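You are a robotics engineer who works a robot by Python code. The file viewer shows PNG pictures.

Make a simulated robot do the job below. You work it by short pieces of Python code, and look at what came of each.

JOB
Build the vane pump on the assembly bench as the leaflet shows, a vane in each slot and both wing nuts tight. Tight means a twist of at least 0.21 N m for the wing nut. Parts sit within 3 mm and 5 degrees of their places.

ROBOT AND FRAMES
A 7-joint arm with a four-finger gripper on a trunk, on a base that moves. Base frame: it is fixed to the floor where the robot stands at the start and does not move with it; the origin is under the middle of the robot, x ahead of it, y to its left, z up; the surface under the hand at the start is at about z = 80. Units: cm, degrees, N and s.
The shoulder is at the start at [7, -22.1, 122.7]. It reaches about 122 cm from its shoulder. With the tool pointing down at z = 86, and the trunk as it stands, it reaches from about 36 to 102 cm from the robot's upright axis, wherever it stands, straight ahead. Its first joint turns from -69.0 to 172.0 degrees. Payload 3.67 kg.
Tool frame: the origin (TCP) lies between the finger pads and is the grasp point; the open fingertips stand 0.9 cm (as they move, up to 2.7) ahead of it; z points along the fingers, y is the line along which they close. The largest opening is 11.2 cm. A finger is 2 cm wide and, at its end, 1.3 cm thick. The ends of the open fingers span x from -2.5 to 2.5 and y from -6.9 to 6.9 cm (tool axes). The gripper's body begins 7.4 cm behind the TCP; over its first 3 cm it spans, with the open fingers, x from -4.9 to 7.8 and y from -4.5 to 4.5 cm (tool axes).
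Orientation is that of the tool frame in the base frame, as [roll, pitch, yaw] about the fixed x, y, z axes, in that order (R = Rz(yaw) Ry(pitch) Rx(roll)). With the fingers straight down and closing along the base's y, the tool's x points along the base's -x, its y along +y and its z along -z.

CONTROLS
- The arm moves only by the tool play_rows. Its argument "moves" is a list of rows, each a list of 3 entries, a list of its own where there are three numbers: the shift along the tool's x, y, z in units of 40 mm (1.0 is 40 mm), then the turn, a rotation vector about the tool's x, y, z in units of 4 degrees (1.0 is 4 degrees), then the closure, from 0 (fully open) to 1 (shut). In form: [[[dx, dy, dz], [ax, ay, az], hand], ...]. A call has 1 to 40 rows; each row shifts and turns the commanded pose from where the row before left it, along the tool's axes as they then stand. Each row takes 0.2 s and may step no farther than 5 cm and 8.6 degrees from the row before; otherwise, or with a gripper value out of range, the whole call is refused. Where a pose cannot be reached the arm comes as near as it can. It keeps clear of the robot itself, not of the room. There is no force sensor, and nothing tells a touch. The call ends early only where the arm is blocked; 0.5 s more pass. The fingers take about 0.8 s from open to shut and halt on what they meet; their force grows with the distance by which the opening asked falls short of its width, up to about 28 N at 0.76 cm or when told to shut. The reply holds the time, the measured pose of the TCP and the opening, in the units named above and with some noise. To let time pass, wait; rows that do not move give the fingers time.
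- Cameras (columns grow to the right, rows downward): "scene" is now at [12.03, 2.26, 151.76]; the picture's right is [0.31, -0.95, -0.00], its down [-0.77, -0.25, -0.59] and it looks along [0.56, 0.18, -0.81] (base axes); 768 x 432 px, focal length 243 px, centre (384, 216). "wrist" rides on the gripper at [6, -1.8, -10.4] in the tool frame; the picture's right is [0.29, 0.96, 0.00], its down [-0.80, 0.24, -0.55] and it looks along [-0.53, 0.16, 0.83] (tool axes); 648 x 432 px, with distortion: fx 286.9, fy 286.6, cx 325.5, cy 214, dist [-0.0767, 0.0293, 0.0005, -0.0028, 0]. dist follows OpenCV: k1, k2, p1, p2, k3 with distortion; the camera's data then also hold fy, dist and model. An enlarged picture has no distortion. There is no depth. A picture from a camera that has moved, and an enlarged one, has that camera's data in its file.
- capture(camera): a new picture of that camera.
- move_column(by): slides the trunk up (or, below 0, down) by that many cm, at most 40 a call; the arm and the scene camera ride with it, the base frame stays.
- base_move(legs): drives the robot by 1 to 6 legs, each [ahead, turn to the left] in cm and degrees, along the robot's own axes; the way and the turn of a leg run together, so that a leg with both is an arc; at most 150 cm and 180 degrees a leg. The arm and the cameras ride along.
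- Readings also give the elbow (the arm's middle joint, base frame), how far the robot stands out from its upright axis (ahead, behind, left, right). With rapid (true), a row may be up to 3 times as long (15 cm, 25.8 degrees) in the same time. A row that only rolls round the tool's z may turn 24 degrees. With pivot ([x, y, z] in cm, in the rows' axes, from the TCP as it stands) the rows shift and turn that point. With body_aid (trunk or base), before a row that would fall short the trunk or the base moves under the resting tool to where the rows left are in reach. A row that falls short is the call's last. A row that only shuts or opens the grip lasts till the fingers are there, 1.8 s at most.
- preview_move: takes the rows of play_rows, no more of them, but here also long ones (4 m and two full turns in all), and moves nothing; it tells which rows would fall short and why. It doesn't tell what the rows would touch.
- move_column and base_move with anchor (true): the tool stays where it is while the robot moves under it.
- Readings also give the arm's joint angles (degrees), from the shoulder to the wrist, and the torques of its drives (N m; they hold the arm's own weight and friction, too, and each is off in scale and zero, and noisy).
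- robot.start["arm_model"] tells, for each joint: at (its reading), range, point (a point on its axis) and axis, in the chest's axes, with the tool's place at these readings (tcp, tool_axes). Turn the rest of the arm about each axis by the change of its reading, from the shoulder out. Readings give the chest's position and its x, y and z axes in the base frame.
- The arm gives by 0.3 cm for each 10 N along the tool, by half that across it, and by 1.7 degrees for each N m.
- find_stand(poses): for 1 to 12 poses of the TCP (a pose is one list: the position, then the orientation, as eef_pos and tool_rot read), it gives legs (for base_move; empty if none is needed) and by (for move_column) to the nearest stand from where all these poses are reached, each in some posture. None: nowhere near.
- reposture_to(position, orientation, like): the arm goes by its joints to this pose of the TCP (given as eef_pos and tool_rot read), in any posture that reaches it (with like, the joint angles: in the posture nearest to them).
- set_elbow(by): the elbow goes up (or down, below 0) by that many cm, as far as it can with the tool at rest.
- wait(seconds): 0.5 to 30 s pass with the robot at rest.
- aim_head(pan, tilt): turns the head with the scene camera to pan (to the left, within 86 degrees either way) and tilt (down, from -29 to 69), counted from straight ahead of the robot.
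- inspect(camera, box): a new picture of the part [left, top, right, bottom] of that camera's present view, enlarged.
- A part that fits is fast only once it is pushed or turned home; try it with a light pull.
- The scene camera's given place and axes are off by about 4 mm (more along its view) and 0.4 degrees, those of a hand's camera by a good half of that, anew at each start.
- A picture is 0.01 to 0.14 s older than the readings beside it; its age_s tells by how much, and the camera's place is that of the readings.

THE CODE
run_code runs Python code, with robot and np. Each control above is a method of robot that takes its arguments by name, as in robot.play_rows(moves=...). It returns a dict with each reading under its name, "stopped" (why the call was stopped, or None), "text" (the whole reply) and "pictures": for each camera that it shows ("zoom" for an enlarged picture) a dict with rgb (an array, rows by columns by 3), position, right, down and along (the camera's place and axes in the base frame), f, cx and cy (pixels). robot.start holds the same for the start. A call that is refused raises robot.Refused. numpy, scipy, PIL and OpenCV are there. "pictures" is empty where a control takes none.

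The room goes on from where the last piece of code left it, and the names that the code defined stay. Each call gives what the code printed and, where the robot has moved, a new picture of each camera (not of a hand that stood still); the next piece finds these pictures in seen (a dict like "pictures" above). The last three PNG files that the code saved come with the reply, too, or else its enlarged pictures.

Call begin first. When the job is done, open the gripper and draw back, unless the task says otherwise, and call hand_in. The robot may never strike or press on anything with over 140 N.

Request:
begin()

```text
The code runs in /workdir/runs/start0.
t: 0.0
eef_pos: [77.25, -42.23, 112.85]
tool_rot: [179.9, 0.0, -180.0]
width: 11.21
joint angles: [142.9, 2.3, -20.3, 93.2, 13.1, -51.6, -25.9]
joint torques: [43.79, -6.58, -4.21, -13.64, -0.25, -0.13, 0.57]
elbow: [41.0, -25.2, 161.97]
trunk travel left (down, up): [-67.5, 16.5]
robot x, y, heading: [-0.14, 0.13, -0.3]
stands out: [84.0, 28.0, 30.0, 50.1]
chest position: [0.01, -0.1, 122.67]
chest axes: [[1.0, 0.0, -0.0002], [0.0, 1.0, 0.0004], [0.0002, -0.0004, 1.0]]
head pan, tilt: [18.3, 54.1]
at 0 s; pictures: scene, wrist
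```

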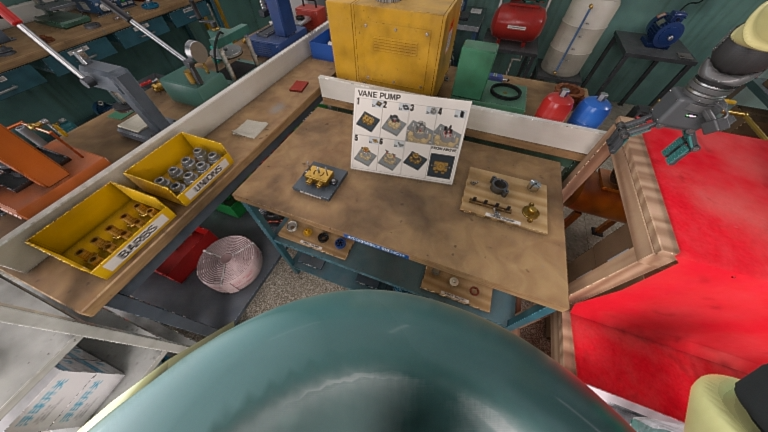

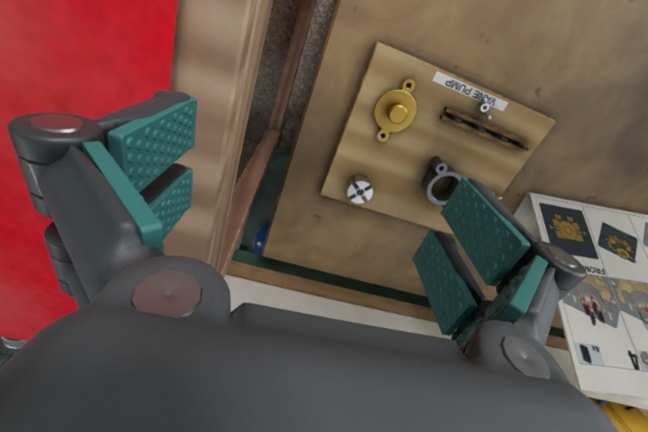

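```python
print(robot.start.keys())
print(robot.start['arm_model'])
from PIL import Image
def save(p,name):
    Image.fromarray(np.asarray(p['rgb']).astype(np.uint8)).save(name)
r=robot.inspect(camera='scene',box=[345,80,480,190]); save(r['pictures']['zoom'],'leaf.png'); print({k:v for k,v in r['pictures']['zoom'].items() if k!='rgb'}, r['pictures']['zoom']['rgb'].shape)
r=robot.inspect(camera='scene',box=[280,150,370,210]); save(r['pictures']['zoom'],'base.png')
r=robot.inspect(camera='scene',box=[450,155,560,240]); save(r['pictures']['zoom'],'tray.png')
print(r['text'])
```

```text
dict_keys(['stopped', 'text', 't', 'eef_pos', 'tool_rot', 'width', 'joint angles', 'joint torques', 'elbow', 'trunk travel left (down, up)', 'robot x, y, heading', 'stands out', 'chest position', 'chest axes', 'head pan, tilt', 'pictures', 'arm_model'])
{'at': [142.93, 2.34, -20.26, 93.21, 13.14, -51.63, -25.94], 'range': [[-66.0, 170.0], [-23.0, 147.0], [-147.0, 147.0], [2.0, 144.0], [-164.0, 164.0], [-115.0, 115.0], [-172.0, 172.0]], 'point': [[6.98, -13.57, 0.01], [6.98, -22.1, 0.02], [16.37, -22.74, 12.46], [41.0, -25.48, 39.37], [54.18, -30.97, 32.64], [77.2, -42.18, 12.39], [77.2, -42.18, 6.89]], 'axis': [[0.0, -1.0, 0.0004], [0.798, -0.0002, -0.6027], [0.6022, -0.0405, 0.7973], [0.2994, 0.9373, -0.1785], [0.7052, -0.3434, -0.6203], [-0.4377, -0.8991, 0.0001], [0.0004, -0.0003, -1.0]], 'slides': [False, False, False, False, False, False, False], 'tcp': [77.21, -42.18, -9.76], 'tool_axes': [[-1.0, 0.0002, -0.0004], [0.0002, 1.0, -0.0003], [0.0004, -0.0003, -1.0]]}
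{'position': array([ 12.03,   2.26, 151.76]), 'right': array([ 3.145e-01, -9.493e-01, -4.000e-04]), 'down': array([-0.7694, -0.2546, -0.5858]), 'along': array([ 0.556 ,  0.1846, -0.8104]), 'f': 952.9, 'cx': 272.1, 'cy': 534.1, 'age_s': 0.038} (432, 768, 3)
5.08 times; it has an f, cx and cy of its own
at 0 s; pictures: leaf.png, base.png, tray.png
```

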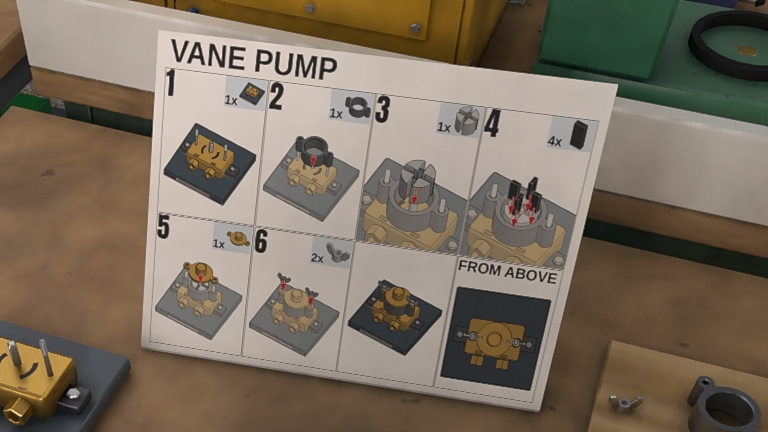

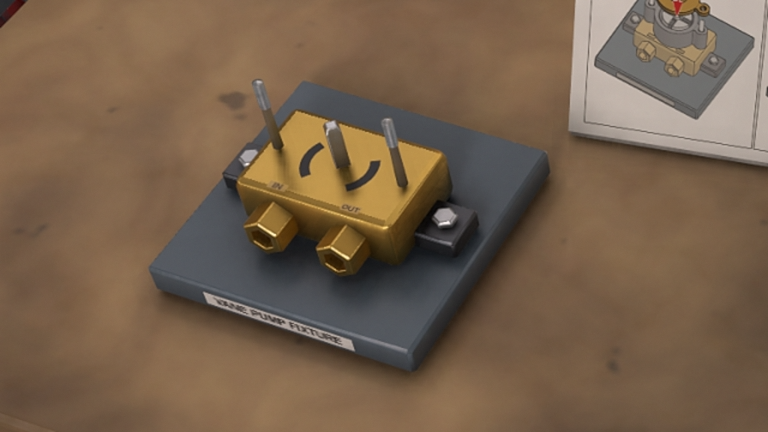

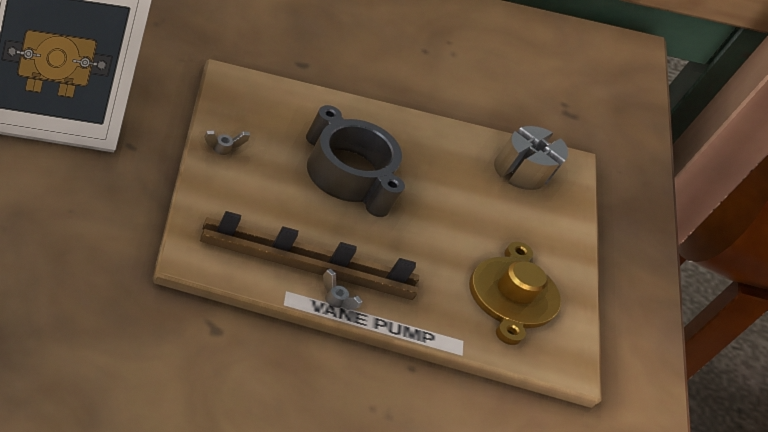

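```python
r=robot.inspect(camera='scene',box=[352,92,422,138]); save(r['pictures']['zoom'],'l1.png')
r=robot.inspect(camera='scene',box=[400,100,472,148]); save(r['pictures']['zoom'],'l2.png')
r=robot.inspect(camera='scene',box=[392,138,464,184]); save(r['pictures']['zoom'],'l3.png')
```

```text
at 0 s; pictures: l1.png, l2.png, l3.png
```

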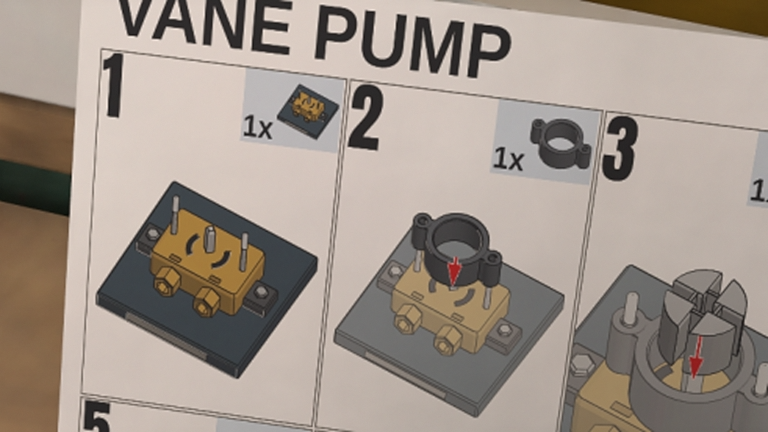

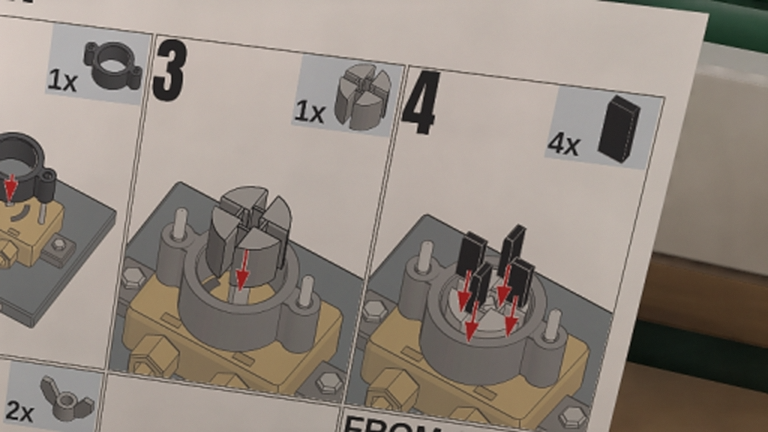

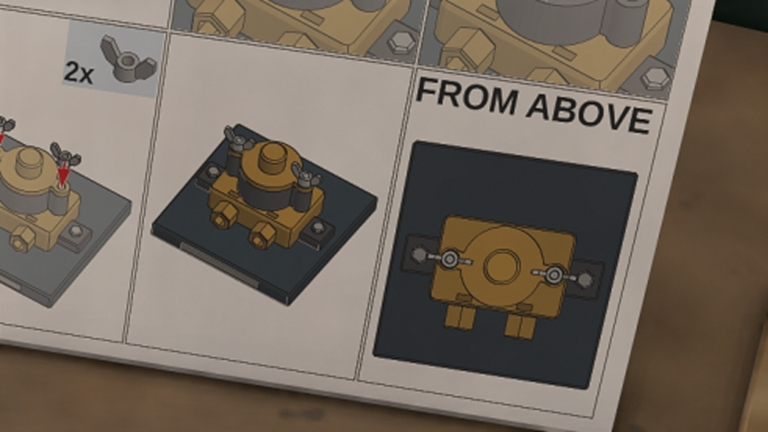

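```python
import cv2, time
from scipy.spatial.transform import Rotation as Rot
np.set_printoptions(precision=3,suppress=True,linewidth=150)
def ray(p,u,v):
    fx=p['f']; fy=p.get('fy',fx)
    if p.get('dist') is not None:
        K=np.array([[fx,0,p['cx']],[0,fy,p['cy']],[0,0,1.]])
        x,y=cv2.undistortPointsIter(np.array([[[u,v]]],float),K,np.array(p['dist'],float),None,None,(3,50,1e-9))[0,0]
    else:
        x=(u-p['cx'])/fx; y=(v-p['cy'])/fy
    d=np.array(p['along'])+x*np.array(p['right'])+y*np.array(p['down'])
    return np.array(p['position'],float), d/np.linalg.norm(d)
def atz(p,u,v,z):
    o,d=ray(p,u,v); return o+d*(z-o[2])/d[2]
def proj(p,P):
    P=np.atleast_2d(np.array(P,float))-np.array(p['position'])
    X=np.stack([P@np.array(p['right']),P@np.array(p['down']),P@np.array(p['along'])],1)
    fx=p['f']; fy=p.get('fy',fx)
    K=np.array([[fx,0,p['cx']],[0,fy,p['cy']],[0,0,1.]])
    dist=np.array(p['dist'],float) if p.get('dist') is not None else np.zeros(5)
    return cv2.projectPoints(X,np.zeros(3),np.zeros(3),K,dist)[0][:,0]
def tri(obs):
    A=np.zeros((3,3)); b=np.zeros(3); rs=[]
    for p,u,v in obs:
        o,d=ray(p,u,v); M=np.eye(3)-np.outer(d,d); A+=M; b+=M@o; rs.append((o,M))
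    X=np.linalg.solve(A,b)
    return X,[round(float(np.linalg.norm(M@(X-o))),3) for o,M in rs]
S0=robot.start['pictures']['scene']; W0=robot.start['pictures']['wrist']
print({k:v for k,v in W0.items() if k!='rgb'})
for n,(u,v) in dict(fixture=(320,180),tray=(505,198),ring=(499,187),rotor=(534,185),cover=(531,212),leafL=(351,169),leafR=(453,184),bFL=(233,196),bFR=(568,310),bBR=(562,162),bBL=(318,106)).items():
    print(n,atz(S0,u,v,80))
print(tri([(S0,534,183),(W0,360,190)]))
print(tri([(S0,531.5,210),(W0,398,113)]))
```

```text
{'position': array([ 71.14, -44.09, 123.18]), 'right': array([-0.287,  0.958,  0.001]), 'down': array([0.797, 0.239, 0.554]), 'along': array([ 0.531,  0.16 , -0.832]), 'f': 286.9, 'cx': 325.5, 'cy': 214.0, 'fy': 286.6, 'dist': array([-0.077,  0.029,  0.001, -0.003,  0.   ]), 'model': 'radial', 'age_s': 0.034}
fixture [70.282 49.165 80.   ]
tray [ 84.053 -22.995  80.   ]
ring [ 89.264 -20.508  80.   ]
rotor [ 94.809 -33.808  80.   ]
cover [ 80.051 -32.359  80.   ]
leafL [80.229 39.646 80.   ]
leafR [85.13  -2.811 80.   ]
bFL [51.937 77.279 80.   ]
bFR [ 46.359 -41.587  80.   ]
bBR [113.084 -45.761  80.   ]
bBL [119.971  75.815  80.   ]
(array([ 90.979, -32.197,  83.647]), [0.594, 0.594])
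(array([ 78.056, -31.323,  82.856]), [0.296, 0.296])
at 0 s; pictures: none, as the robot has not moved
```

```python
def RM(rpy): return Rot.from_euler('xyz',rpy,degrees=True).as_matrix()
def RPY(R): return Rot.from_matrix(R).as_euler('xyz',degrees=True)
def Rdown(yaw):  # yaw 0: start orientation; + = counterclockwise seen from above
    return Rot.from_euler('z',yaw,degrees=True).as_matrix()@np.diag([-1.,1,-1])
rs=[robot.capture(camera='wrist') for i in range(6)]
print(rs[0].keys())
for r in rs: print(r['t'],r['eef_pos'],r['tool_rot'],r['width'],r['pictures']['wrist']['position'],r['robot x, y, heading'],r['joint torques'])
def mkrows(p0,R0,p1,R1,hand,step=3.0,astep=7.0,n=None):
    p0=np.array(p0,float);p1=np.array(p1,float)
    rv=Rot.from_matrix(R0.T@R1).as_rotvec(degrees=True)
    if n is None: n=max(1,int(np.ceil(np.linalg.norm(p1-p0)/step-1e-9)),int(np.ceil(np.linalg.norm(rv)/astep-1e-9)))
    rows=[];R=R0.copy();dR=Rot.from_rotvec(rv/n,degrees=True).as_matrix()
    for i in range(n):
        d=R.T@((p1-p0)/n)
        rows.append([list(map(float,d/4)),list(map(float,rv/n/4)),float(hand)])
        R=R@dR
    return rows
p0=np.array(rs[-1]['eef_pos']);R0=RM(rs[-1]['tool_rot'])
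for tgt,yaw in [((67,47,90),0),((67,47,90),90),((67,47,90),-90),((67,47,90),170),((91,-32,84),0),((91,-32,84),90),((91,-32,84),-90)]:
    rows=mkrows(p0,R0,tgt,Rdown(yaw),0,step=5,astep=8.5)
    print(tgt,yaw,robot.preview_move(moves=rows)['text'])
```

```text
dict_keys(['stopped', 'text', 'taken', 'pictures'])
Traceback (most recent call last):
  File "code4", line 8, in <module>
    for r in rs: print(r['t'],r['eef_pos'],r['tool_rot'],r['width'],r['pictures']['wrist']['position'],r['robot x, y, heading'],r['joint torques'])
                       ~^^^^^
KeyError: 't'
at 0 s; pictures: none, as the robot has not moved
```

```python
print(rs[0]['text'],rs[0]['taken'])
rs=[robot.wait(seconds=0.5) for i in range(6)]
for r in rs: print(r['t'],r['eef_pos'],r['tool_rot'],r['width'],r['robot x, y, heading'],r['joint torques'])
def mkrows(p0,R0,p1,R1,hand,step=3.0,astep=7.0,n=None):
    p0=np.array(p0,float);p1=np.array(p1,float)
    rv=Rot.from_matrix(R0.T@R1).as_rotvec(degrees=True)
    if n is None: n=max(1,int(np.ceil(np.linalg.norm(p1-p0)/step-1e-9)),int(np.ceil(np.linalg.norm(rv)/astep-1e-9)))
    rows=[];R=R0.copy();dR=Rot.from_rotvec(rv/n,degrees=True).as_matrix()
    for i in range(n):
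        d=R.T@((p1-p0)/n)
        rows.append([list(map(float,d/4)),list(map(float,rv/n/4)),float(hand)])
        R=R@dR
    return rows
p0=np.array(rs[-1]['eef_pos']);R0=RM(rs[-1]['tool_rot'])
for tgt,yaw in [((67,47,90),0),((67,47,90),90),((67,47,90),-90),((67,47,90),170),((91,-32,84),0),((91,-32,84),90),((91,-32,84),-90)]:
    rows=mkrows(p0,R0,tgt,Rdown(yaw),0,step=5,astep=8.5)
    print(tgt,yaw,robot.preview_move(moves=rows)['text'])
```

```text
taken 
0.5 [77.25, -42.22, 112.85] [179.9, 0.0, -180.0] 11.21 [-0.14, 0.13, -0.3] [43.36, -6.37, -4.4, -13.75, -0.21, -0.23, 0.56]
1.0 [77.25, -42.22, 112.85] [179.9, 0.0, -180.0] 11.21 [-0.14, 0.13, -0.3] [44.11, -6.0, -5.87, -14.49, -0.35, -0.27, 0.63]
1.5 [77.25, -42.23, 112.85] [179.9, 0.0, -180.0] 11.21 [-0.14, 0.13, -0.3] [44.34, -6.14, -5.03, -13.04, -0.14, -0.08, 0.52]
2.0 [77.25, -42.23, 112.85] [179.9, 0.0, -180.0] 11.21 [-0.14, 0.13, -0.3] [44.04, -6.48, -4.0, -13.75, -0.29, -0.23, 0.58]
2.5 [77.25, -42.23, 112.85] [179.9, 0.0, -180.0] 11.21 [-0.14, 0.13, -0.3] [45.39, -6.82, -4.76, -13.12, -0.11, -0.1, 0.61]
3.1 [77.25, -42.23, 112.85] [179.9, 0.0, -180.0] 11.21 [-0.14, 0.13, -0.3] [44.22, -6.43, -5.1, -13.09, -0.34, -0.09, 0.62]
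(67, 47, 90) 0 every row is in reach
(67, 47, 90) 90 every row is in reach
(67, 47, 90) -90 every row is in reach
(67, 47, 90) 170 every row is in reach
(91, -32, 84) 0 every row is in reach
(91, -32, 84) 90 every row is in reach
(91, -32, 84) -90 every row is in reach
at 3 s; pictures: scene, wrist
```

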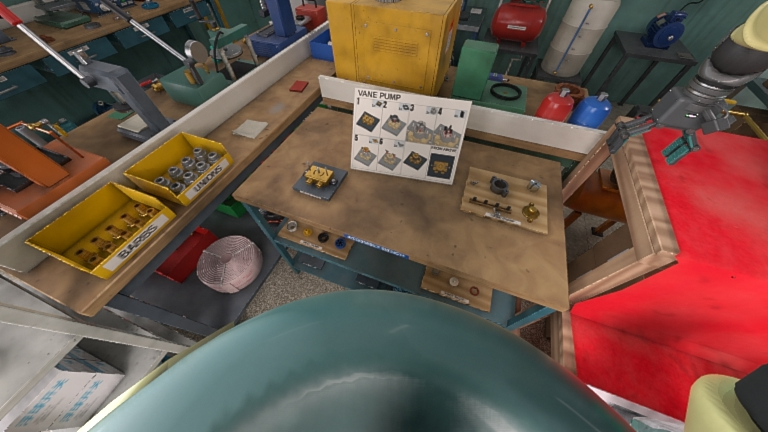

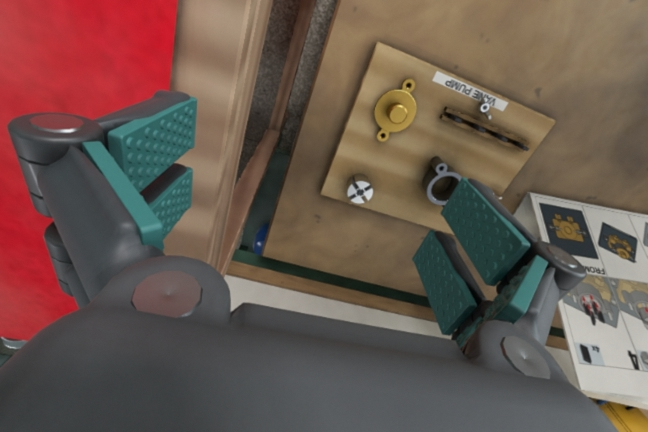

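```python
class St: pass
S=St(); S.hand=0.0; S.r=rs[-1]
S.p=np.array(S.r['eef_pos']); S.R=RM(S.r['tool_rot'])
def meas(): return np.array(S.r['eef_pos']),RM(S.r['tool_rot'])
def show(r=None):
    r=r or S.r
    R=RM(r['tool_rot']); yaw=np.degrees(np.arctan2(-R[1,0],-R[0,0]))
    print('t',r['t'],'pos',r['eef_pos'],'rot',r['tool_rot'],'yaw %.1f'%yaw,'w',r['width'],'J',r['joint angles'],'tq',r['joint torques'],'stop',r['stopped'])
def play(rows,**k):
    for i in range(0,len(rows),40):
        r=robot.play_rows(moves=rows[i:i+40],**k); S.r=r
        if r['stopped']:
            print('STOPPED',r['text']); S.p,S.R=meas(); return r
    return r
def go(p=None,R=None,hand=None,step=3.0,astep=7.0,n=None,base='meas',quiet=False):
    p0,R0=meas() if base=='meas' else (S.p,S.R)
    p=S.p if p is None else np.array(p,float)
    R=S.R if R is None else (Rdown(R) if np.isscalar(R) else R)
    if hand is not None: S.hand=hand
    rows=mkrows(p0,R0,p,R,S.hand,step,astep,n)
    S.p,S.R=p,R
    r=play(rows)
    if not quiet: show()
    return r
r=go((84,-24,102),0); print(r['text'])
for i in range(3):
    S.r=robot.play_rows(moves=[[[0,0,0],[0,0,0],0]]); show()
```

```text
t 5.1 pos [83.93, -24.13, 101.87] rot [-180.0, -0.1, -180.0] yaw 0.0 w 11.21 J [132.0, -8.2, -11.3, 88.0, 19.1, -46.7, -15.0] tq [50.66, 3.15, -6.37, -12.6, -0.28, -0.11, 0.56] stop None
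t: 5.1
eef_pos: [83.93, -24.13, 101.87]
tool_rot: [-180.0, -0.1, -180.0]
width: 11.21
joint angles: [132.0, -8.2, -11.3, 88.0, 19.1, -46.7, -15.0]
joint torques: [50.66, 3.15, -6.37, -12.6, -0.28, -0.11, 0.56]
elbow: [47.71, -15.45, 154.72]
joints allow a turn about the tool's z of: [70.0, -210.0]
trunk travel left (down, up): [-67.5, 16.5]
robot x, y, heading: [-0.14, 0.13, -0.3]
stands out: [90.5, 28.0, 30.0, 31.8]
chest position: [0.07, -0.05, 122.69]
chest axes: [[1.0, -0.0001, -0.0002], [0.0001, 1.0, 0.0], [0.0002, 0.0, 1.0]]
head pan, tilt: [18.3, 54.1]
t 5.6 pos [83.9, -24.18, 101.9] rot [179.9, 0.0, -180.0] yaw 0.0 w 11.21 J [132.1, -8.1, -11.3, 88.1, 19.2, -46.6, -15.1] tq [50.2, 2.99, -4.24, -12.96, -0.32, -0.05, 0.56] stop None
t 5.9 pos [83.92, -24.18, 101.88] rot [179.9, 0.0, -180.0] yaw 0.0 w 11.21 J [132.1, -8.1, -11.3, 88.1, 19.2, -46.6, -15.1] tq [50.57, 4.02, -6.6, -13.25, -0.32, -0.41, 0.62] stop None
t 6.2 pos [83.93, -24.07, 101.92] rot [179.9, 0.0, -180.0] yaw 0.0 w 11.21 J [132.1, -8.1, -11.3, 88.1, 19.2, -46.6, -15.1] tq [49.92, 2.2, -6.04, -12.49, -0.32, -0.14, 0.62] stop None
at 6 s; pictures: scene, wrist
```

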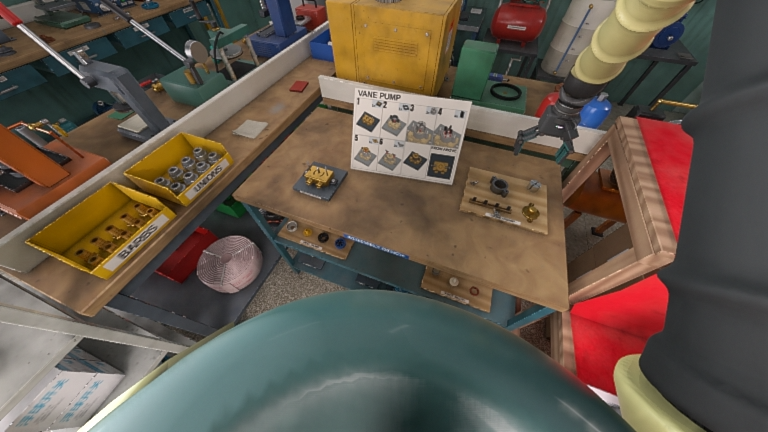

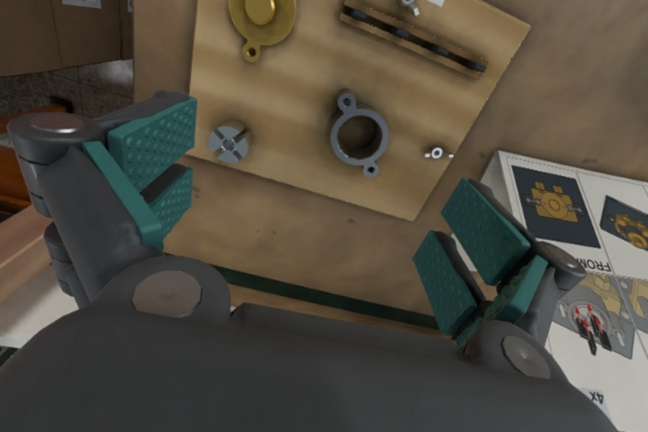

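```python
def go(p=None,R=None,hand=None,step=3.0,astep=7.0,n=None,quiet=False):
    p0,R0=S.p,S.R
    p=S.p if p is None else np.array(p,float)
    R=S.R if R is None else (Rdown(R) if np.isscalar(R) else R)
    if hand is not None: S.hand=hand
    rows=mkrows(p0,R0,p,R,S.hand,step,astep,n)
    S.p,S.R=p,R
    r=play(rows)
    if not quiet: show()
    return r
V={}
def snap(name,sv=True):
    S.r=robot.wait(seconds=0.5)
    p=robot.capture(camera='wrist')['pictures']['wrist']
    p['tcp']=np.array(S.r['eef_pos']); p['R']=RM(S.r['tool_rot']); p['w']=S.r['width']; V[name]=p
    if sv: save(p,name+'.png')
    return p
def zoom(name,box,cam='wrist',sv=True):
    p=robot.inspect(camera=cam,box=[int(b) for b in box])['pictures']['zoom']
    p['tcp']=np.array(S.r['eef_pos']); p['R']=RM(S.r['tool_rot']); p['w']=S.r['width']; V[name]=p
    if sv: save(p,name+'.png')
    return p
go((76,-25,100),0); snap('a1')
zoom('a1z',[200,100,500,300])
go((80,-24,94),0); snap('a2')
print({k:v for k,v in V['a1z'].items() if k!='rgb'},V['a1z']['rgb'].shape)
```

```text
t 7.3 pos [76.08, -25.04, 99.99] rot [179.9, 0.3, 180.0] yaw -0.0 w 11.21 J [136.8, -7.5, -10.1, 101.5, 20.6, -37.9, -18.8] tq [45.25, 1.89, -5.78, -10.34, -0.36, -0.15, 0.68] stop None
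t 8.9 pos [79.92, -23.88, 93.93] rot [-180.0, 0.0, 179.9] yaw -0.1 w 11.21 J [128.9, -7.5, -9.7, 94.5, 20.6, -36.9, -17.1] tq [50.37, 2.65, -5.37, -9.77, -0.22, -0.1, 0.69] stop None
{'position': array([ 69.91, -26.99, 110.47]), 'right': array([-0.288,  0.958, -0.   ]), 'down': array([0.797, 0.24 , 0.554]), 'along': array([ 0.531,  0.159, -0.832]), 'f': 599.7, 'cx': 267.6, 'cy': 249.2, 'age_s': 0.018, 'tcp': array([ 76.13, -25.04,  99.95]), 'R': array([[-1.   ,  0.002, -0.   ],
       [ 0.002,  1.   , -0.   ],
       [ 0.   , -0.   , -1.   ]]), 'w': 11.21} (436, 648, 3)
at 9 s; pictures: scene, wrist, a1.png, a1z.png, a2.png
```

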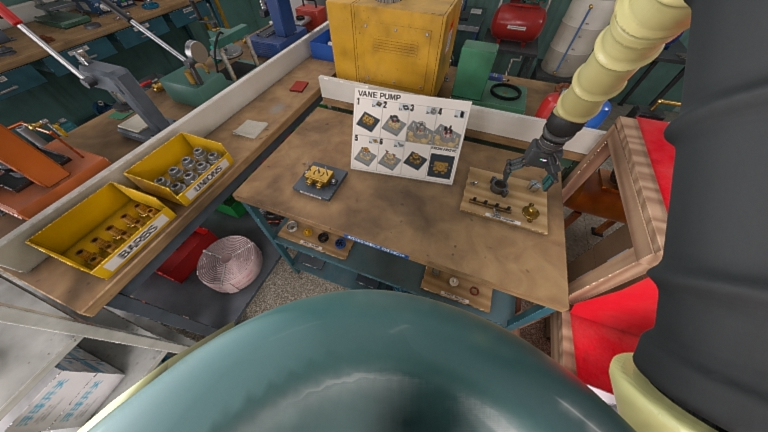

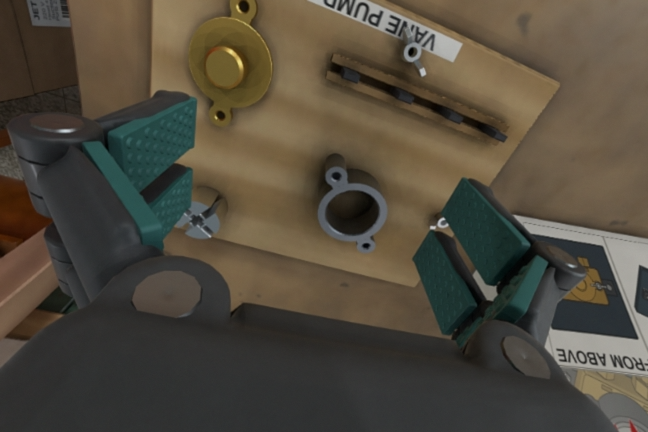

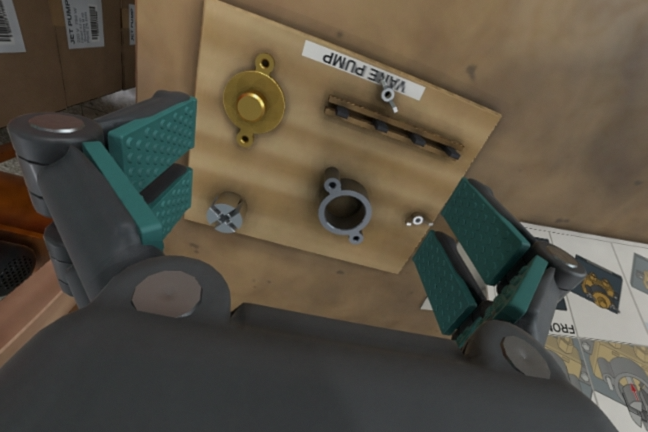

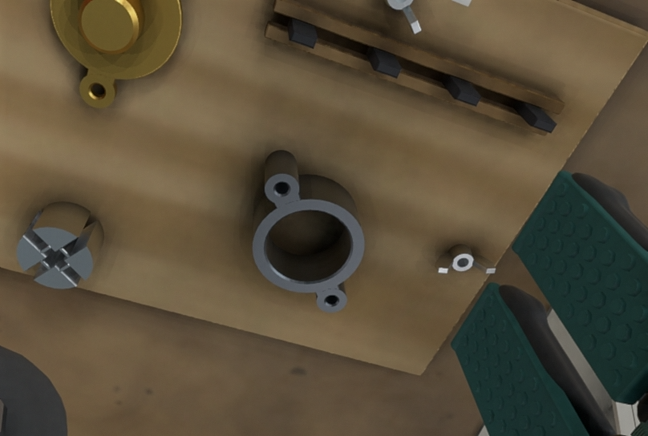

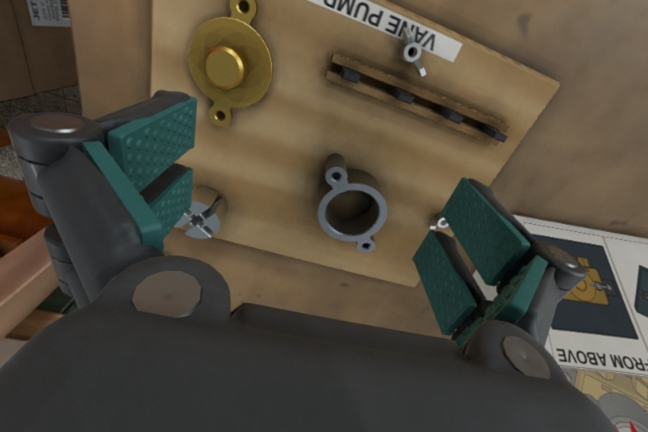

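```python
def camrel(p):
    Rc=np.stack([p['right'],p['down'],p['along']],1)
    return p['R'].T@(np.array(p['position'])-p['tcp']), p['R'].T@Rc
go((82,-24,98),45); snap('a3',False)
go((82,-24,98),90); snap('a4')
go((84,-26,98),140,astep=8); snap('a5')
for k in ['a1','a2','a3','a4','a5']:
    t,Rc=camrel(V[k]); print(k,t,Rot.from_matrix(Rc).as_rotvec(degrees=True))
print(S.r['text'])
print(repr(V['a5']['right']),V['a5']['right'][0],V['a5']['position'][0])
```

```text
t 11.3 pos [81.94, -23.98, 97.89] rot [-179.9, -0.2, -134.9] yaw 45.1 w 11.21 J [131.6, -0.6, -2.6, 91.5, 3.5, -40.1, -49.0] tq [50.04, 0.12, -3.1, -11.81, -0.17, -0.29, 0.82] stop None
t 13.7 pos [81.9, -24.02, 97.94] rot [180.0, -0.2, -90.0] yaw 90.0 w 11.21 J [131.5, 7.2, 5.6, 91.7, -14.2, -40.8, -80.8] tq [49.56, -2.34, 1.74, -12.78, -0.1, -0.3, 0.61] stop None
t 16.2 pos [83.93, -25.83, 97.98] rot [179.8, -0.1, -40.2] yaw 139.8 w 11.21 J [128.4, 16.4, 14.7, 87.9, -31.0, -46.4, -120.8] tq [51.25, -4.98, 5.81, -12.47, -0.17, 0.05, 0.61] stop None
a1 [  6.217  -1.961 -10.52 ] [-28.897 -21.464  70.933]
a2 [  6.207  -1.991 -10.28 ] [-28.946 -21.428  70.944]
a3 [  6.108  -1.705 -10.446] [-28.979 -21.371  71.104]
a4 [  6.263  -1.671 -10.338] [-28.813 -21.501  70.963]
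a5 [  6.148  -1.649 -10.275] [-28.826 -21.379  71.037]
t: 16.7
eef_pos: [83.93, -25.84, 97.97]
tool_rot: [179.8, -0.1, -40.2]
width: 11.21
joint angles: [128.4, 16.4, 14.7, 87.9, -31.0, -46.4, -120.7]
joint torques: [52.04, -5.68, 7.36, -11.22, -0.37, -0.17, 0.59]
elbow: [48.7, -35.66, 151.05]
trunk travel left (down, up): [-67.5, 16.5]
robot x, y, heading: [-0.14, 0.13, -0.3]
stands out: [92.2, 28.0, 30.0, 44.1]
chest position: [0.01, 0.0, 122.67]
chest axes: [[1.0, 0.0, -0.0002], [0.0, 1.0, 0.0003], [0.0002, -0.0003, 1.0]]
head pan, tilt: [18.3, 54.1]
array([-0.398, -0.917,  0.004]) -0.3979 89.7
at 17 s; pictures: scene, wrist, a4.png, a5.png
```

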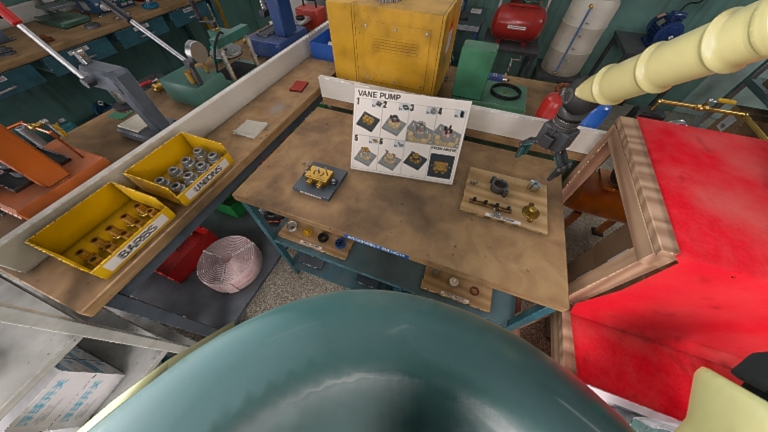

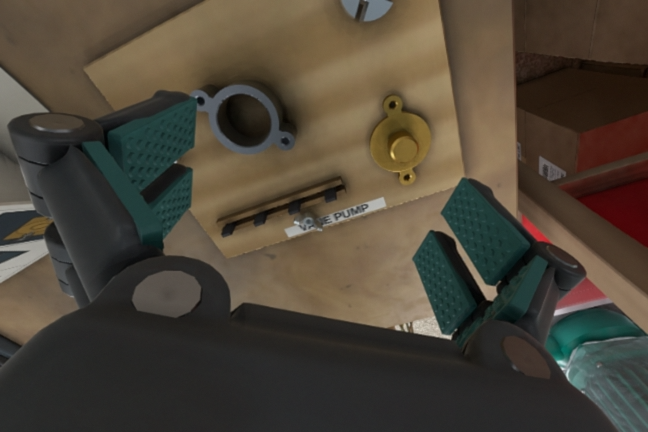

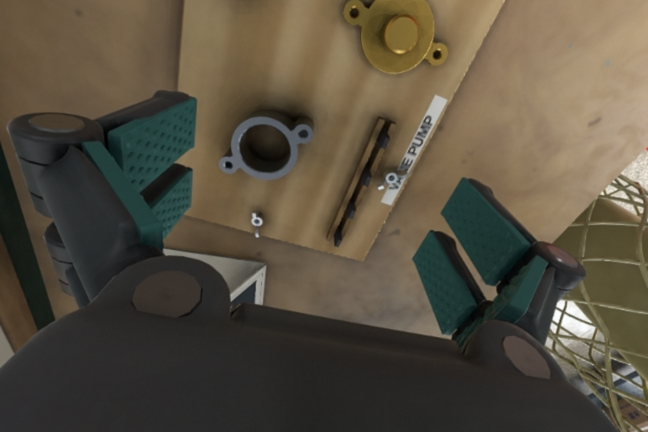

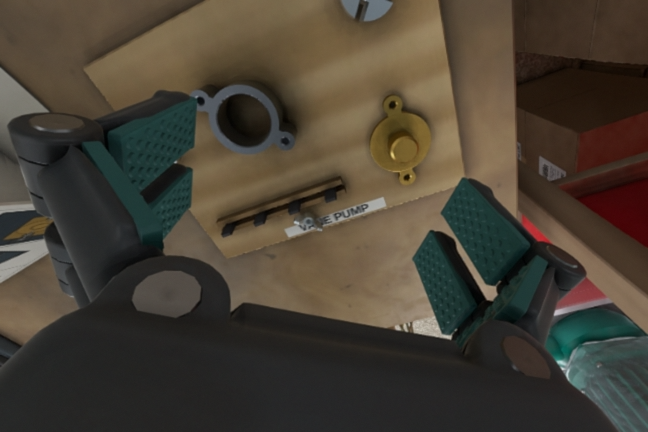

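```python
a1,a2,a4,a5=[V[k] for k in ['a1','a2','a4','a5']]
print('ringh1',tri([(a1,332,186),(a2,336,176),(a4,286,141),(a5,303,134)]))
print('ringh2',tri([(a1,356,238),(a2,366,245),(a4,201,101),(a5,229,165)]))
print('covh1',tri([(a1,264,64),(a2,243,7),(a4,408,178),(a5,438,54)]))
print('covh2',tri([(a1,245,139),(a2,220,116),(a4,393,104),(a5,355,13)]))
print('knob',tri([(a1,250,106),(a2,223,68),(a4,404,150),(a5,400,35)]))
print('nutA',tri([(a1,388,95),(a2,412,52),(a4,308,222),(a5,391,179)]))
print('nutB',tri([(a1,418,220),(a2,443,223),(a5,257,221)]))
print('rotor',tri([(a1,224,218),(a2,198,220),(W0,360,190)]))
print('traycorner',tri([(a1,501,115),(a2,559,83),(a4,229,257),(a5,364,261)]))
def cur_cam():
    return robot.capture(camera='wrist')['pictures']['wrist']
def zoomat(name,P,half=3.0,sv=True,cam='wrist'):
    p=robot.capture(camera=cam)['pictures'][cam]
    u,v=proj(p,P)[0]; d=(np.array(P)-p['position'])@p['along']
    H,W=p['rgb'].shape[:2]
    h=max(half/d*p['f'],H/12.); w=h*W/H
    u=np.clip(u,w,W-w); v=np.clip(v,h,H-h)
    return zoom(name,[max(0,u-w),max(0,v-h),min(W,u+w),min(H,v+h)],cam,sv)
```

```text
ringh1 (array([ 83.57 , -22.349,  83.863]), [0.262, 0.51, 1.527, 1.392])
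ringh2 (array([ 86.253, -20.845,  89.94 ]), [1.881, 1.933, 5.239, 1.789])
covh1 (array([ 77.718, -29.146,  93.636]), [5.296, 3.866, 4.181, 9.832])
covh2 (array([ 81.811, -29.933,  88.017]), [2.771, 2.29, 4.347, 7.978])
knob (array([ 79.462, -29.614,  90.873]), [3.867, 3.048, 4.51, 8.813])
nutA (array([ 76.928, -23.775,  92.912]), [5.032, 3.537, 6.1, 6.515])
nutB (array([ 80.328, -17.465,  91.418]), [1.348, 0.412, 1.715])
rotor (array([ 90.532, -32.602,  83.829]), [0.199, 0.173, 0.167])
traycorner (array([ 77.15 , -23.757, 100.643]), [7.267, 3.716, 7.794, 4.84])
at 17 s; pictures: none, as the robot has not moved
```

```python
a1,a2,a5,a4=[V[k] for k in ['a1','a2','a4','a5']]
print('ringh1',tri([(a1,332,186),(a2,336,176),(a4,286,141),(a5,303,134)]))
print('ringh2',tri([(a1,356,238),(a2,366,245),(a4,201,101),(a5,229,165)]))
print('covh1',tri([(a1,264,64),(a2,243,7),(a4,408,178),(a5,438,54)]))
print('covh2',tri([(a1,245,139),(a2,220,116),(a4,393,104),(a5,355,13)]))
print('knob',tri([(a1,250,106),(a2,223,68),(a4,404,150),(a5,400,35)]))
print('nutA',tri([(a1,388,95),(a2,412,52),(a4,308,222),(a5,391,179)]))
print('nutB',tri([(a1,418,220),(a2,443,223),(a5,257,221)]))
print('rotor',tri([(a1,224,218),(a2,198,220),(W0,360,190)]))
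print('traycorner',tri([(a1,501,115),(a2,559,83),(a4,229,257),(a5,364,261)]))
zoomat('z1',(86.5,-20,83),4.5)
zoomat('z2',(77,-31,82),4.5)
zoomat('z3',(76,-19,82),5.5)
```

```text
ringh1 (array([ 83.272, -22.147,  83.723]), [0.13, 0.144, 0.109, 0.07])
ringh2 (array([ 89.182, -17.307,  83.68 ]), [0.102, 0.097, 0.111, 0.068])
covh1 (array([ 74.149, -31.399,  81.562]), [0.146, 0.073, 0.154, 0.076])
covh2 (array([ 81.831, -32.088,  81.333]), [0.107, 0.032, 0.135, 0.023])
knob (array([ 77.956, -31.737,  82.887]), [0.206, 0.094, 0.233, 0.173])
nutA (array([ 73.38 , -19.572,  81.75 ]), [0.12, 0.116, 0.167, 0.062])
nutB (array([ 85.842, -10.223,  81.649]), [0.032, 0.03, 0.01])
rotor (array([ 90.532, -32.602,  83.829]), [0.199, 0.173, 0.167])
traycorner (array([71.633, -7.21 , 80.615]), [0.062, 0.061, 0.093, 0.103])
at 17 s; pictures: z1.png, z2.png, z3.png
```

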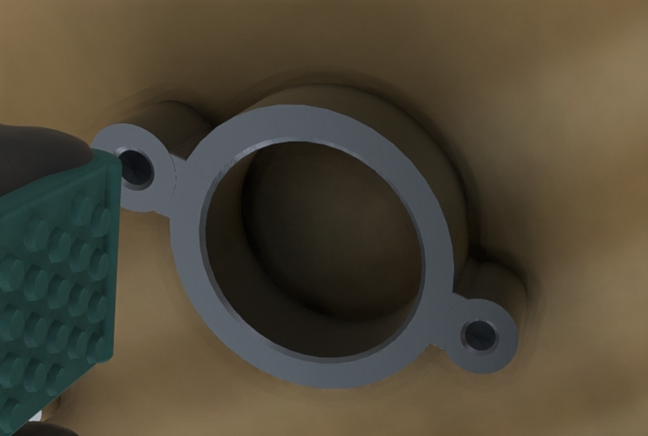

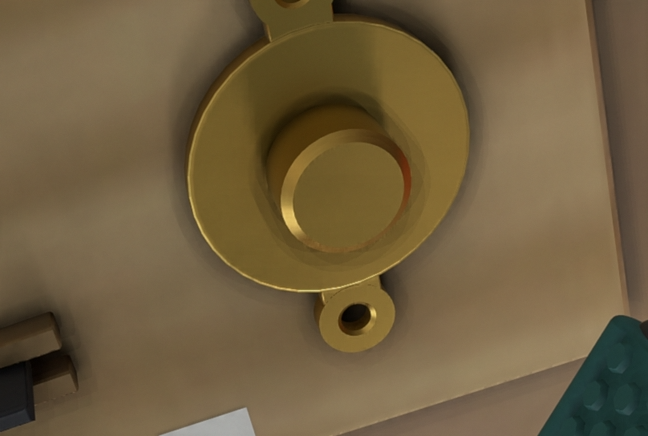

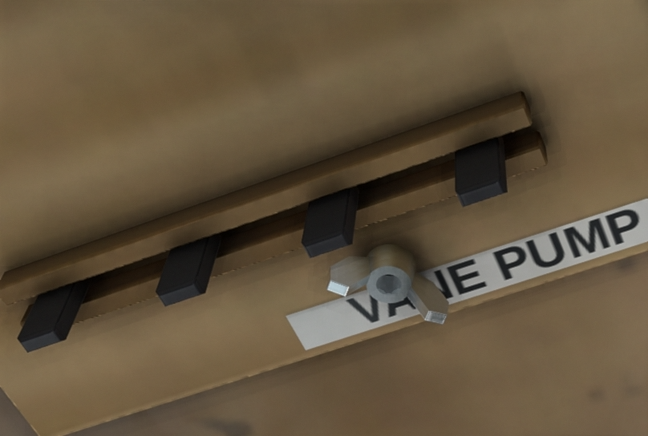

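```python
C=np.array([86.2,-19.7,83.7])
def Rt(yaw,tx=0,ty=0): return Rdown(yaw)@Rot.from_euler('xy',[tx,ty],degrees=True).as_matrix()
cal=[]
for i,(yaw,tx,ty,h) in enumerate([(180,0,0,8),(135,0,0,6),(90,0,0,8),(45,0,0,6),(0,0,0,8),(-45,0,0,6),(0,0,20,8),(0,0,-15,8),(0,15,0,8),(0,-12,0,9),(0,0,0,14),(0,0,0,5)]):
    R=Rt(yaw,tx,ty)
    go(C-R[:,2]*h+R[:,0]*1.0,R,quiet=True)
    snap('c%df'%i,False); zoomat('c%d'%i,C,4.6,sv=False); cal.append('c%d'%i); show()
def sheet(names,out,cols=3,sc=0.5):
    ims=[cv2.resize(V[n]['rgb'] if isinstance(n,str) else n,(int(648*sc),int(432*sc)),interpolation=cv2.INTER_AREA) for n in names]
    while len(ims)%cols: ims.append(ims[0]*0)
    Image.fromarray(np.vstack([np.hstack(ims[i:i+cols]) for i in range(0,len(ims),cols)])).save(out)
sheet(cal,'sheet.png',4,0.5)
```

```text
t 18.9 pos [87.13, -19.75, 91.71] rot [179.8, -0.2, 0.0] yaw 180.0 w 11.21 J [118.5, 16.4, 24.7, 81.4, -41.3, -48.2, -151.4] tq [55.47, -2.39, 7.94, -10.59, -0.32, -0.07, 0.67] stop None
t 21.1 pos [86.79, -20.37, 89.72] rot [-180.0, 0.1, -44.7] yaw 135.3 w 11.21 J [119.3, 11.2, 16.2, 81.5, -29.2, -43.0, -114.6] tq [55.24, -1.97, 5.2, -11.64, -0.35, -0.08, 0.68] stop None
t 23.4 pos [86.24, -20.79, 91.7] rot [-179.9, 0.0, -90.1] yaw 89.9 w 11.21 J [123.0, 4.7, 7.2, 83.4, -13.3, -40.5, -79.6] tq [54.5, -0.3, 1.01, -12.01, -0.4, -0.08, 0.61] stop None
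t 25.6 pos [85.59, -20.46, 89.71] rot [-180.0, 0.3, -135.1] yaw 44.9 w 11.21 J [122.3, -2.0, -0.4, 84.3, 2.6, -37.9, -45.4] tq [54.44, 1.46, -2.24, -11.35, -0.28, -0.21, 0.63] stop None
t 28.0 pos [84.91, -19.79, 91.73] rot [-180.0, -0.1, 179.9] yaw -0.1 w 11.21 J [123.6, -9.5, -8.4, 85.3, 19.0, -40.3, -11.3] tq [53.58, 4.96, -4.84, -13.12, -0.33, -0.33, 0.7] stop None
t 30.3 pos [85.42, -19.12, 89.66] rot [-179.8, -0.2, 134.9] yaw -45.1 w 11.21 J [120.9, -13.4, -12.7, 83.9, 27.5, -41.4, 28.5] tq [53.75, 4.21, -7.77, -10.9, -0.36, -0.29, 0.72] stop None
t 32.9 pos [87.88, -19.74, 91.54] rot [-179.9, -20.0, 179.8] yaw -0.2 w 11.21 J [113.1, -5.7, -6.6, 62.8, 9.2, -71.0, -3.3] tq [59.5, 2.48, -4.25, -13.58, -0.3, -0.63, 0.67] stop None
t 34.9 pos [83.09, -19.63, 91.05] rot [-180.0, 15.0, 179.9] yaw -0.1 w 11.21 J [128.3, -4.8, -1.7, 98.1, 12.8, -15.5, -8.5] tq [49.55, 1.89, -2.83, -10.74, -0.31, 0.17, 0.67] stop None
t 36.6 pos [85.28, -17.58, 91.38] rot [-165.2, 0.0, 179.9] yaw -0.1 w 11.21 J [122.4, -17.1, -9.1, 83.6, 3.3, -41.3, 6.9] tq [53.55, 8.37, -6.84, -11.07, -0.46, -0.09, 0.61] stop None
t 38.3 pos [85.28, -21.59, 92.3] rot [168.3, 0.0, 179.9] yaw -0.1 w 11.21 J [124.1, 6.7, 3.5, 84.9, 7.8, -40.3, -9.5] tq [53.68, -1.73, 1.95, -11.8, 0.02, -0.35, 0.87] stop None
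t 40.3 pos [85.34, -19.63, 97.64] rot [179.9, -0.1, 180.0] yaw -0.0 w 11.21 J [128.6, -3.8, -1.6, 85.5, 5.5, -43.3, -1.9] tq [51.88, 1.71, -2.87, -12.68, -0.18, -0.15, 0.62] stop None
t 42.4 pos [85.27, -19.8, 88.51] rot [179.9, -0.1, 180.0] yaw -0.0 w 11.21 J [121.2, -3.5, -1.6, 84.0, 5.4, -37.4, -2.0] tq [54.67, 1.97, -2.56, -11.19, -0.29, -0.12, 0.73] stop None
at 42 s; pictures: scene, wrist, sheet.png
```

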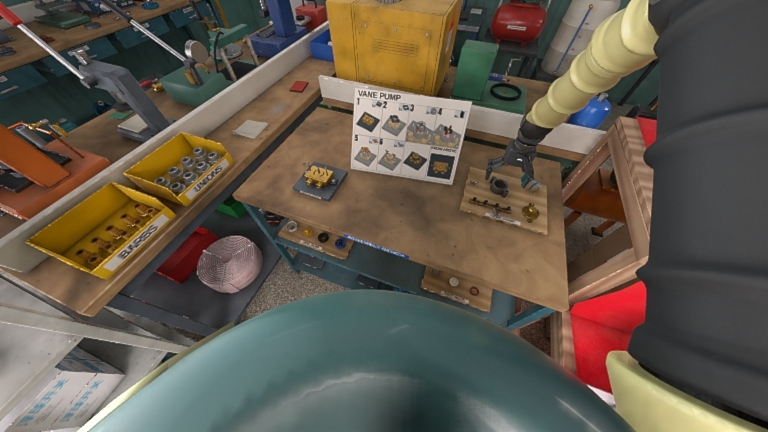

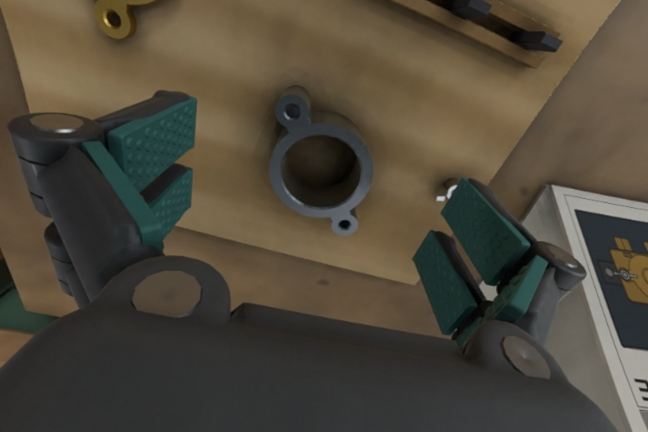

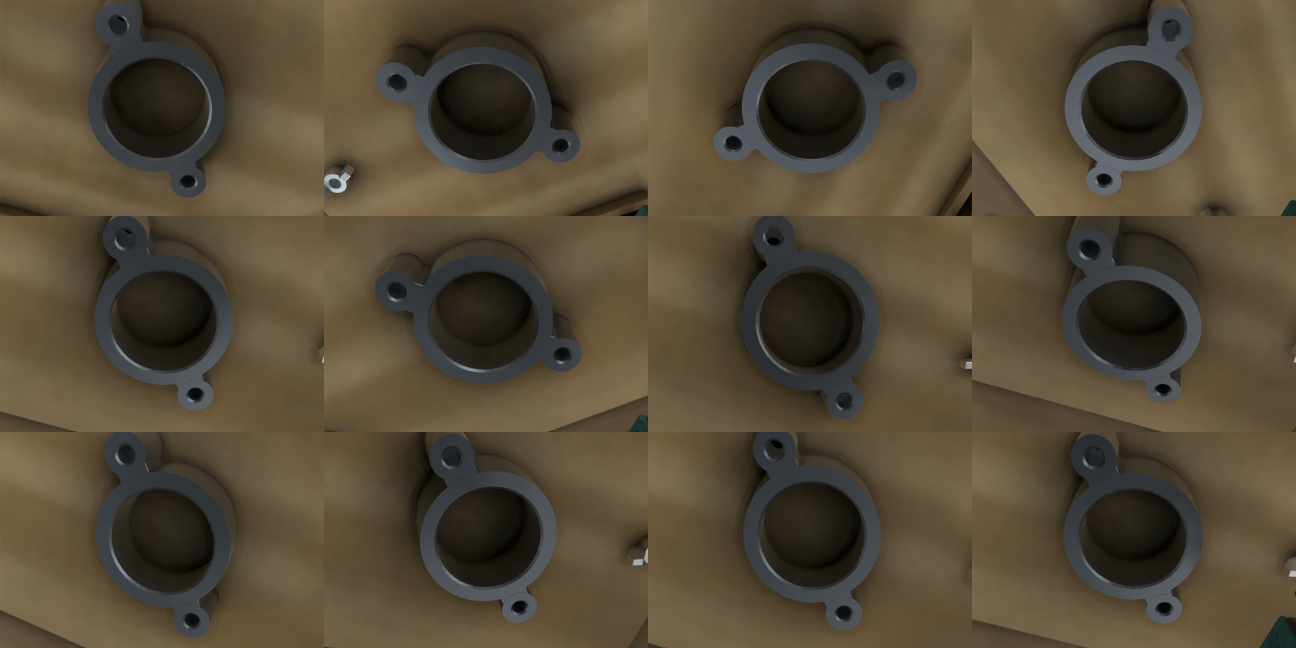

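```python
from scipy.ndimage import map_coordinates, gaussian_filter, gaussian_filter1d
from scipy.optimize import least_squares
def fproj(p,P):
    X=(np.atleast_2d(P)-p['position'])@np.stack([p['right'],p['down'],p['along']],1)
    if p.get('dist') is not None: return proj(p,P)
    return np.stack([p['cx']+p['f']*X[:,0]/X[:,2],p['cy']+p['f']*X[:,1]/X[:,2]],1)
def circ(c,r,a0=0,a1=360,n=60,R=np.eye(3),inw=False):
    a=np.radians(np.linspace(a0,a1,n,endpoint=(abs(a1-a0)<360)))
    d=np.stack([np.cos(a),np.sin(a),0*a],1)@R.T
    t=np.stack([-np.sin(a),np.cos(a),0*a],1)@R.T
    return np.array(c)+r*d,t,(-d if inw else d)
def seg(A,B,out,n=12,m=0.12):
    A=np.array(A,float);B=np.array(B,float);s=np.linspace(m,1-m,n)[:,None]
    t=(B-A)/np.linalg.norm(B-A)
    return A+s*(B-A),np.tile(t,(n,1)),np.tile(np.array(out,float),(n,1))
def cat(L): return tuple(np.vstack([l[i] for l in L]) for i in range(3))
def find_edges(p,img,M,s,pol=-1,sig=None):
    P,T,O=M
    u=fproj(p,P); t=fproj(p,P+0.01*T)-u; o=fproj(p,P+0.01*O)-u
    t/=np.linalg.norm(t,axis=1)[:,None]+1e-12; n=np.stack([-t[:,1],t[:,0]],1); n*=np.sign((n*o).sum(1)+1e-12)[:,None]
    ks=np.arange(-s-2,s+2.01,0.5)
    prof=0
    for dt in (-1.5,0,1.5):
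        q=u[:,None,:]+ks[None,:,None]*n[:,None,:]+dt*t[:,None,:]
        if img.ndim==2: prof=prof+map_coordinates(img,[q[...,1],q[...,0]],order=1,mode='nearest')[...,None]/3
        else: prof=prof+np.stack([map_coordinates(img[...,c],[q[...,1],q[...,0]],order=1,mode='nearest') for c in range(img.shape[2])],-1)/3
    g=gaussian_filter1d(prof,1.6,axis=1,order=1)*2
    g=np.linalg.norm(g,axis=2) if pol==0 else pol*g[...,0]
    w=np.exp(-0.5*(ks/(sig or s))**2); w[:4]=0; w[-4:]=0
    i=np.clip(np.argmax(g*w,1),1,len(ks)-2); ar=np.arange(len(u))
    a,b,c=g[ar,i-1],g[ar,i],g[ar,i+1]
    off=np.clip(0.5*(a-c)/np.minimum(a-2*b+c,-1e-9),-1,1)
    e=u+n*(ks[i]+0.5*off)[:,None]
    H,W=img.shape[:2]
    ok=(u[:,0]>3)&(u[:,0]<W-4)&(u[:,1]>3)&(u[:,1]<H-4)&(b>=a)&(b>=c)
    return e,n,np.where(ok,b,0)
def efit(x0,model,imgs,sched=(12,8,5,3,2),pol=-1,thr=1.5,prior=None,verbose=True):
    # model(x) -> list of (cam, (P,T,O)), one per image
    x=np.array(x0,float)
    for s in sched:
        E=[find_edges(p,im,M,s,pol) for (p,M),im in zip(model(x),imgs)]
        def f(x):
            r=[((fproj(p,M[0])-e)*n).sum(1)*(g>thr)*np.minimum(1,g/(3*thr)) for (p,M),(e,n,g) in zip(model(x),E)]
            if prior is not None: r.append(prior(x))
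            return np.concatenate(r)
        o=least_squares(f,x,loss='cauchy',f_scale=max(0.5,s/4),x_scale='jac',max_nfev=30); x=o.x
    r=o.fun; k=r!=0
    if verbose: print('fit: n',k.sum(),'/',len(r),'med|r| %.2f px'%np.median(abs(r[k])),'inl %.2f'%np.mean(abs(r[k])<1))
    return x
def overlay(p,M,sc=1,col=(255,0,0),img=None):
    im=cv2.resize(np.asarray(p['rgb']).astype(np.uint8),None,fx=sc,fy=sc,interpolation=cv2.INTER_CUBIC) if img is None else img
    P=M[0] if isinstance(M,tuple) else M
    for u,v in fproj(p,np.array(P,float)):
        if abs(u)<5000 and abs(v)<5000: cv2.circle(im,(int(((u+.5)*sc-.5)*16),int(((v+.5)*sc-.5)*16)),14,col,-1,cv2.LINE_AA,4)
    return im
def Rz(a): return Rot.from_euler('z',a,degrees=True).as_matrix()
def xf(M,c,R): return M[0]@R.T+c,M[1]@R.T,M[2]@R.T
def ringM(sh):
    ro,ri,L,rl,ex,ey=sh
    return cat([circ((ex,ey,0),ro,25,155,30),circ((ex,ey,0),ro,205,335,30),circ((ex,ey,0),ri,n=60,inw=True),circ((L,0,0),rl,-120,120,24),circ((-L,0,0),rl,60,300,24)])
def blue(p):
    a=np.asarray(p['rgb']).astype(float); return a[...,2]*1.3-0.5*a[...,0]
sh0=[2.9,2.3,3.82,0.85,0,0]
x0=[86.2,-19.73,83.7,39.3]
per={}
for k in cal:
    p=V[k]
    x=efit(x0[:2]+[39.3]+[2.9,2.3,3.82,.85],lambda x:[(p,xf(ringM(list(x[3:])+[0,0]),np.array([x[0],x[1],83.7]),Rz(x[2])))],[blue(p)],sched=(16,12,8,5,3,2),verbose=True)
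    per[k]=x; print(k,x)
sheet([overlay(V[k],xf(ringM(list(per[k][3:])+[0,0]),np.array([*per[k][:2],83.7]),Rz(per[k][2]))) for k in cal[:4]],'sheet.png',2,1)
```

```text
fit: n 94 / 168 med|r| 0.11 px inl 0.97
c0 [ 86.123 -19.466  39.192   2.997   2.279   3.833   0.867]
fit: n 91 / 168 med|r| 0.23 px inl 0.85
c1 [ 86.073 -19.429  39.067   3.016   2.303   3.896   0.869]
fit: n 97 / 168 med|r| 0.11 px inl 0.87
c2 [ 86.154 -19.57   38.971   3.005   2.292   3.88    0.867]
fit: n 160 / 168 med|r| 0.05 px inl 1.00
c3 [ 86.314 -19.574  38.961   3.005   2.398   3.876   0.867]
fit: n 112 / 168 med|r| 0.28 px inl 0.90
c4 [ 86.085 -19.68   38.777   3.01    2.284   3.893   0.869]
fit: n 104 / 168 med|r| 0.09 px inl 0.91
c5 [ 86.081 -19.778  39.082   3.03    2.33    3.905   0.873]
fit: n 123 / 168 med|r| 0.08 px inl 0.99
c6 [ 86.012 -19.719  39.068   3.006   2.286   3.883   0.866]
fit: n 155 / 168 med|r| 0.06 px inl 1.00
c7 [ 86.347 -19.824  38.972   3.041   2.427   3.92    0.877]
fit: n 112 / 168 med|r| 0.09 px inl 0.96
c8 [ 86.271 -19.749  38.955   3.028   2.288   3.901   0.874]
fit: n 152 / 168 med|r| 0.05 px inl 0.99
c9 [ 86.129 -19.545  39.024   3.011   2.403   3.882   0.87 ]
fit: n 122 / 168 med|r| 0.23 px inl 0.93
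c10 [ 85.967 -19.732  39.025   2.978   2.257   3.838   0.864]
fit: n 112 / 168 med|r| 0.30 px inl 0.96
c11 [ 86.23  -19.732  38.919   3.027   2.278   3.906   0.878]
at 42 s; pictures: sheet.png
```

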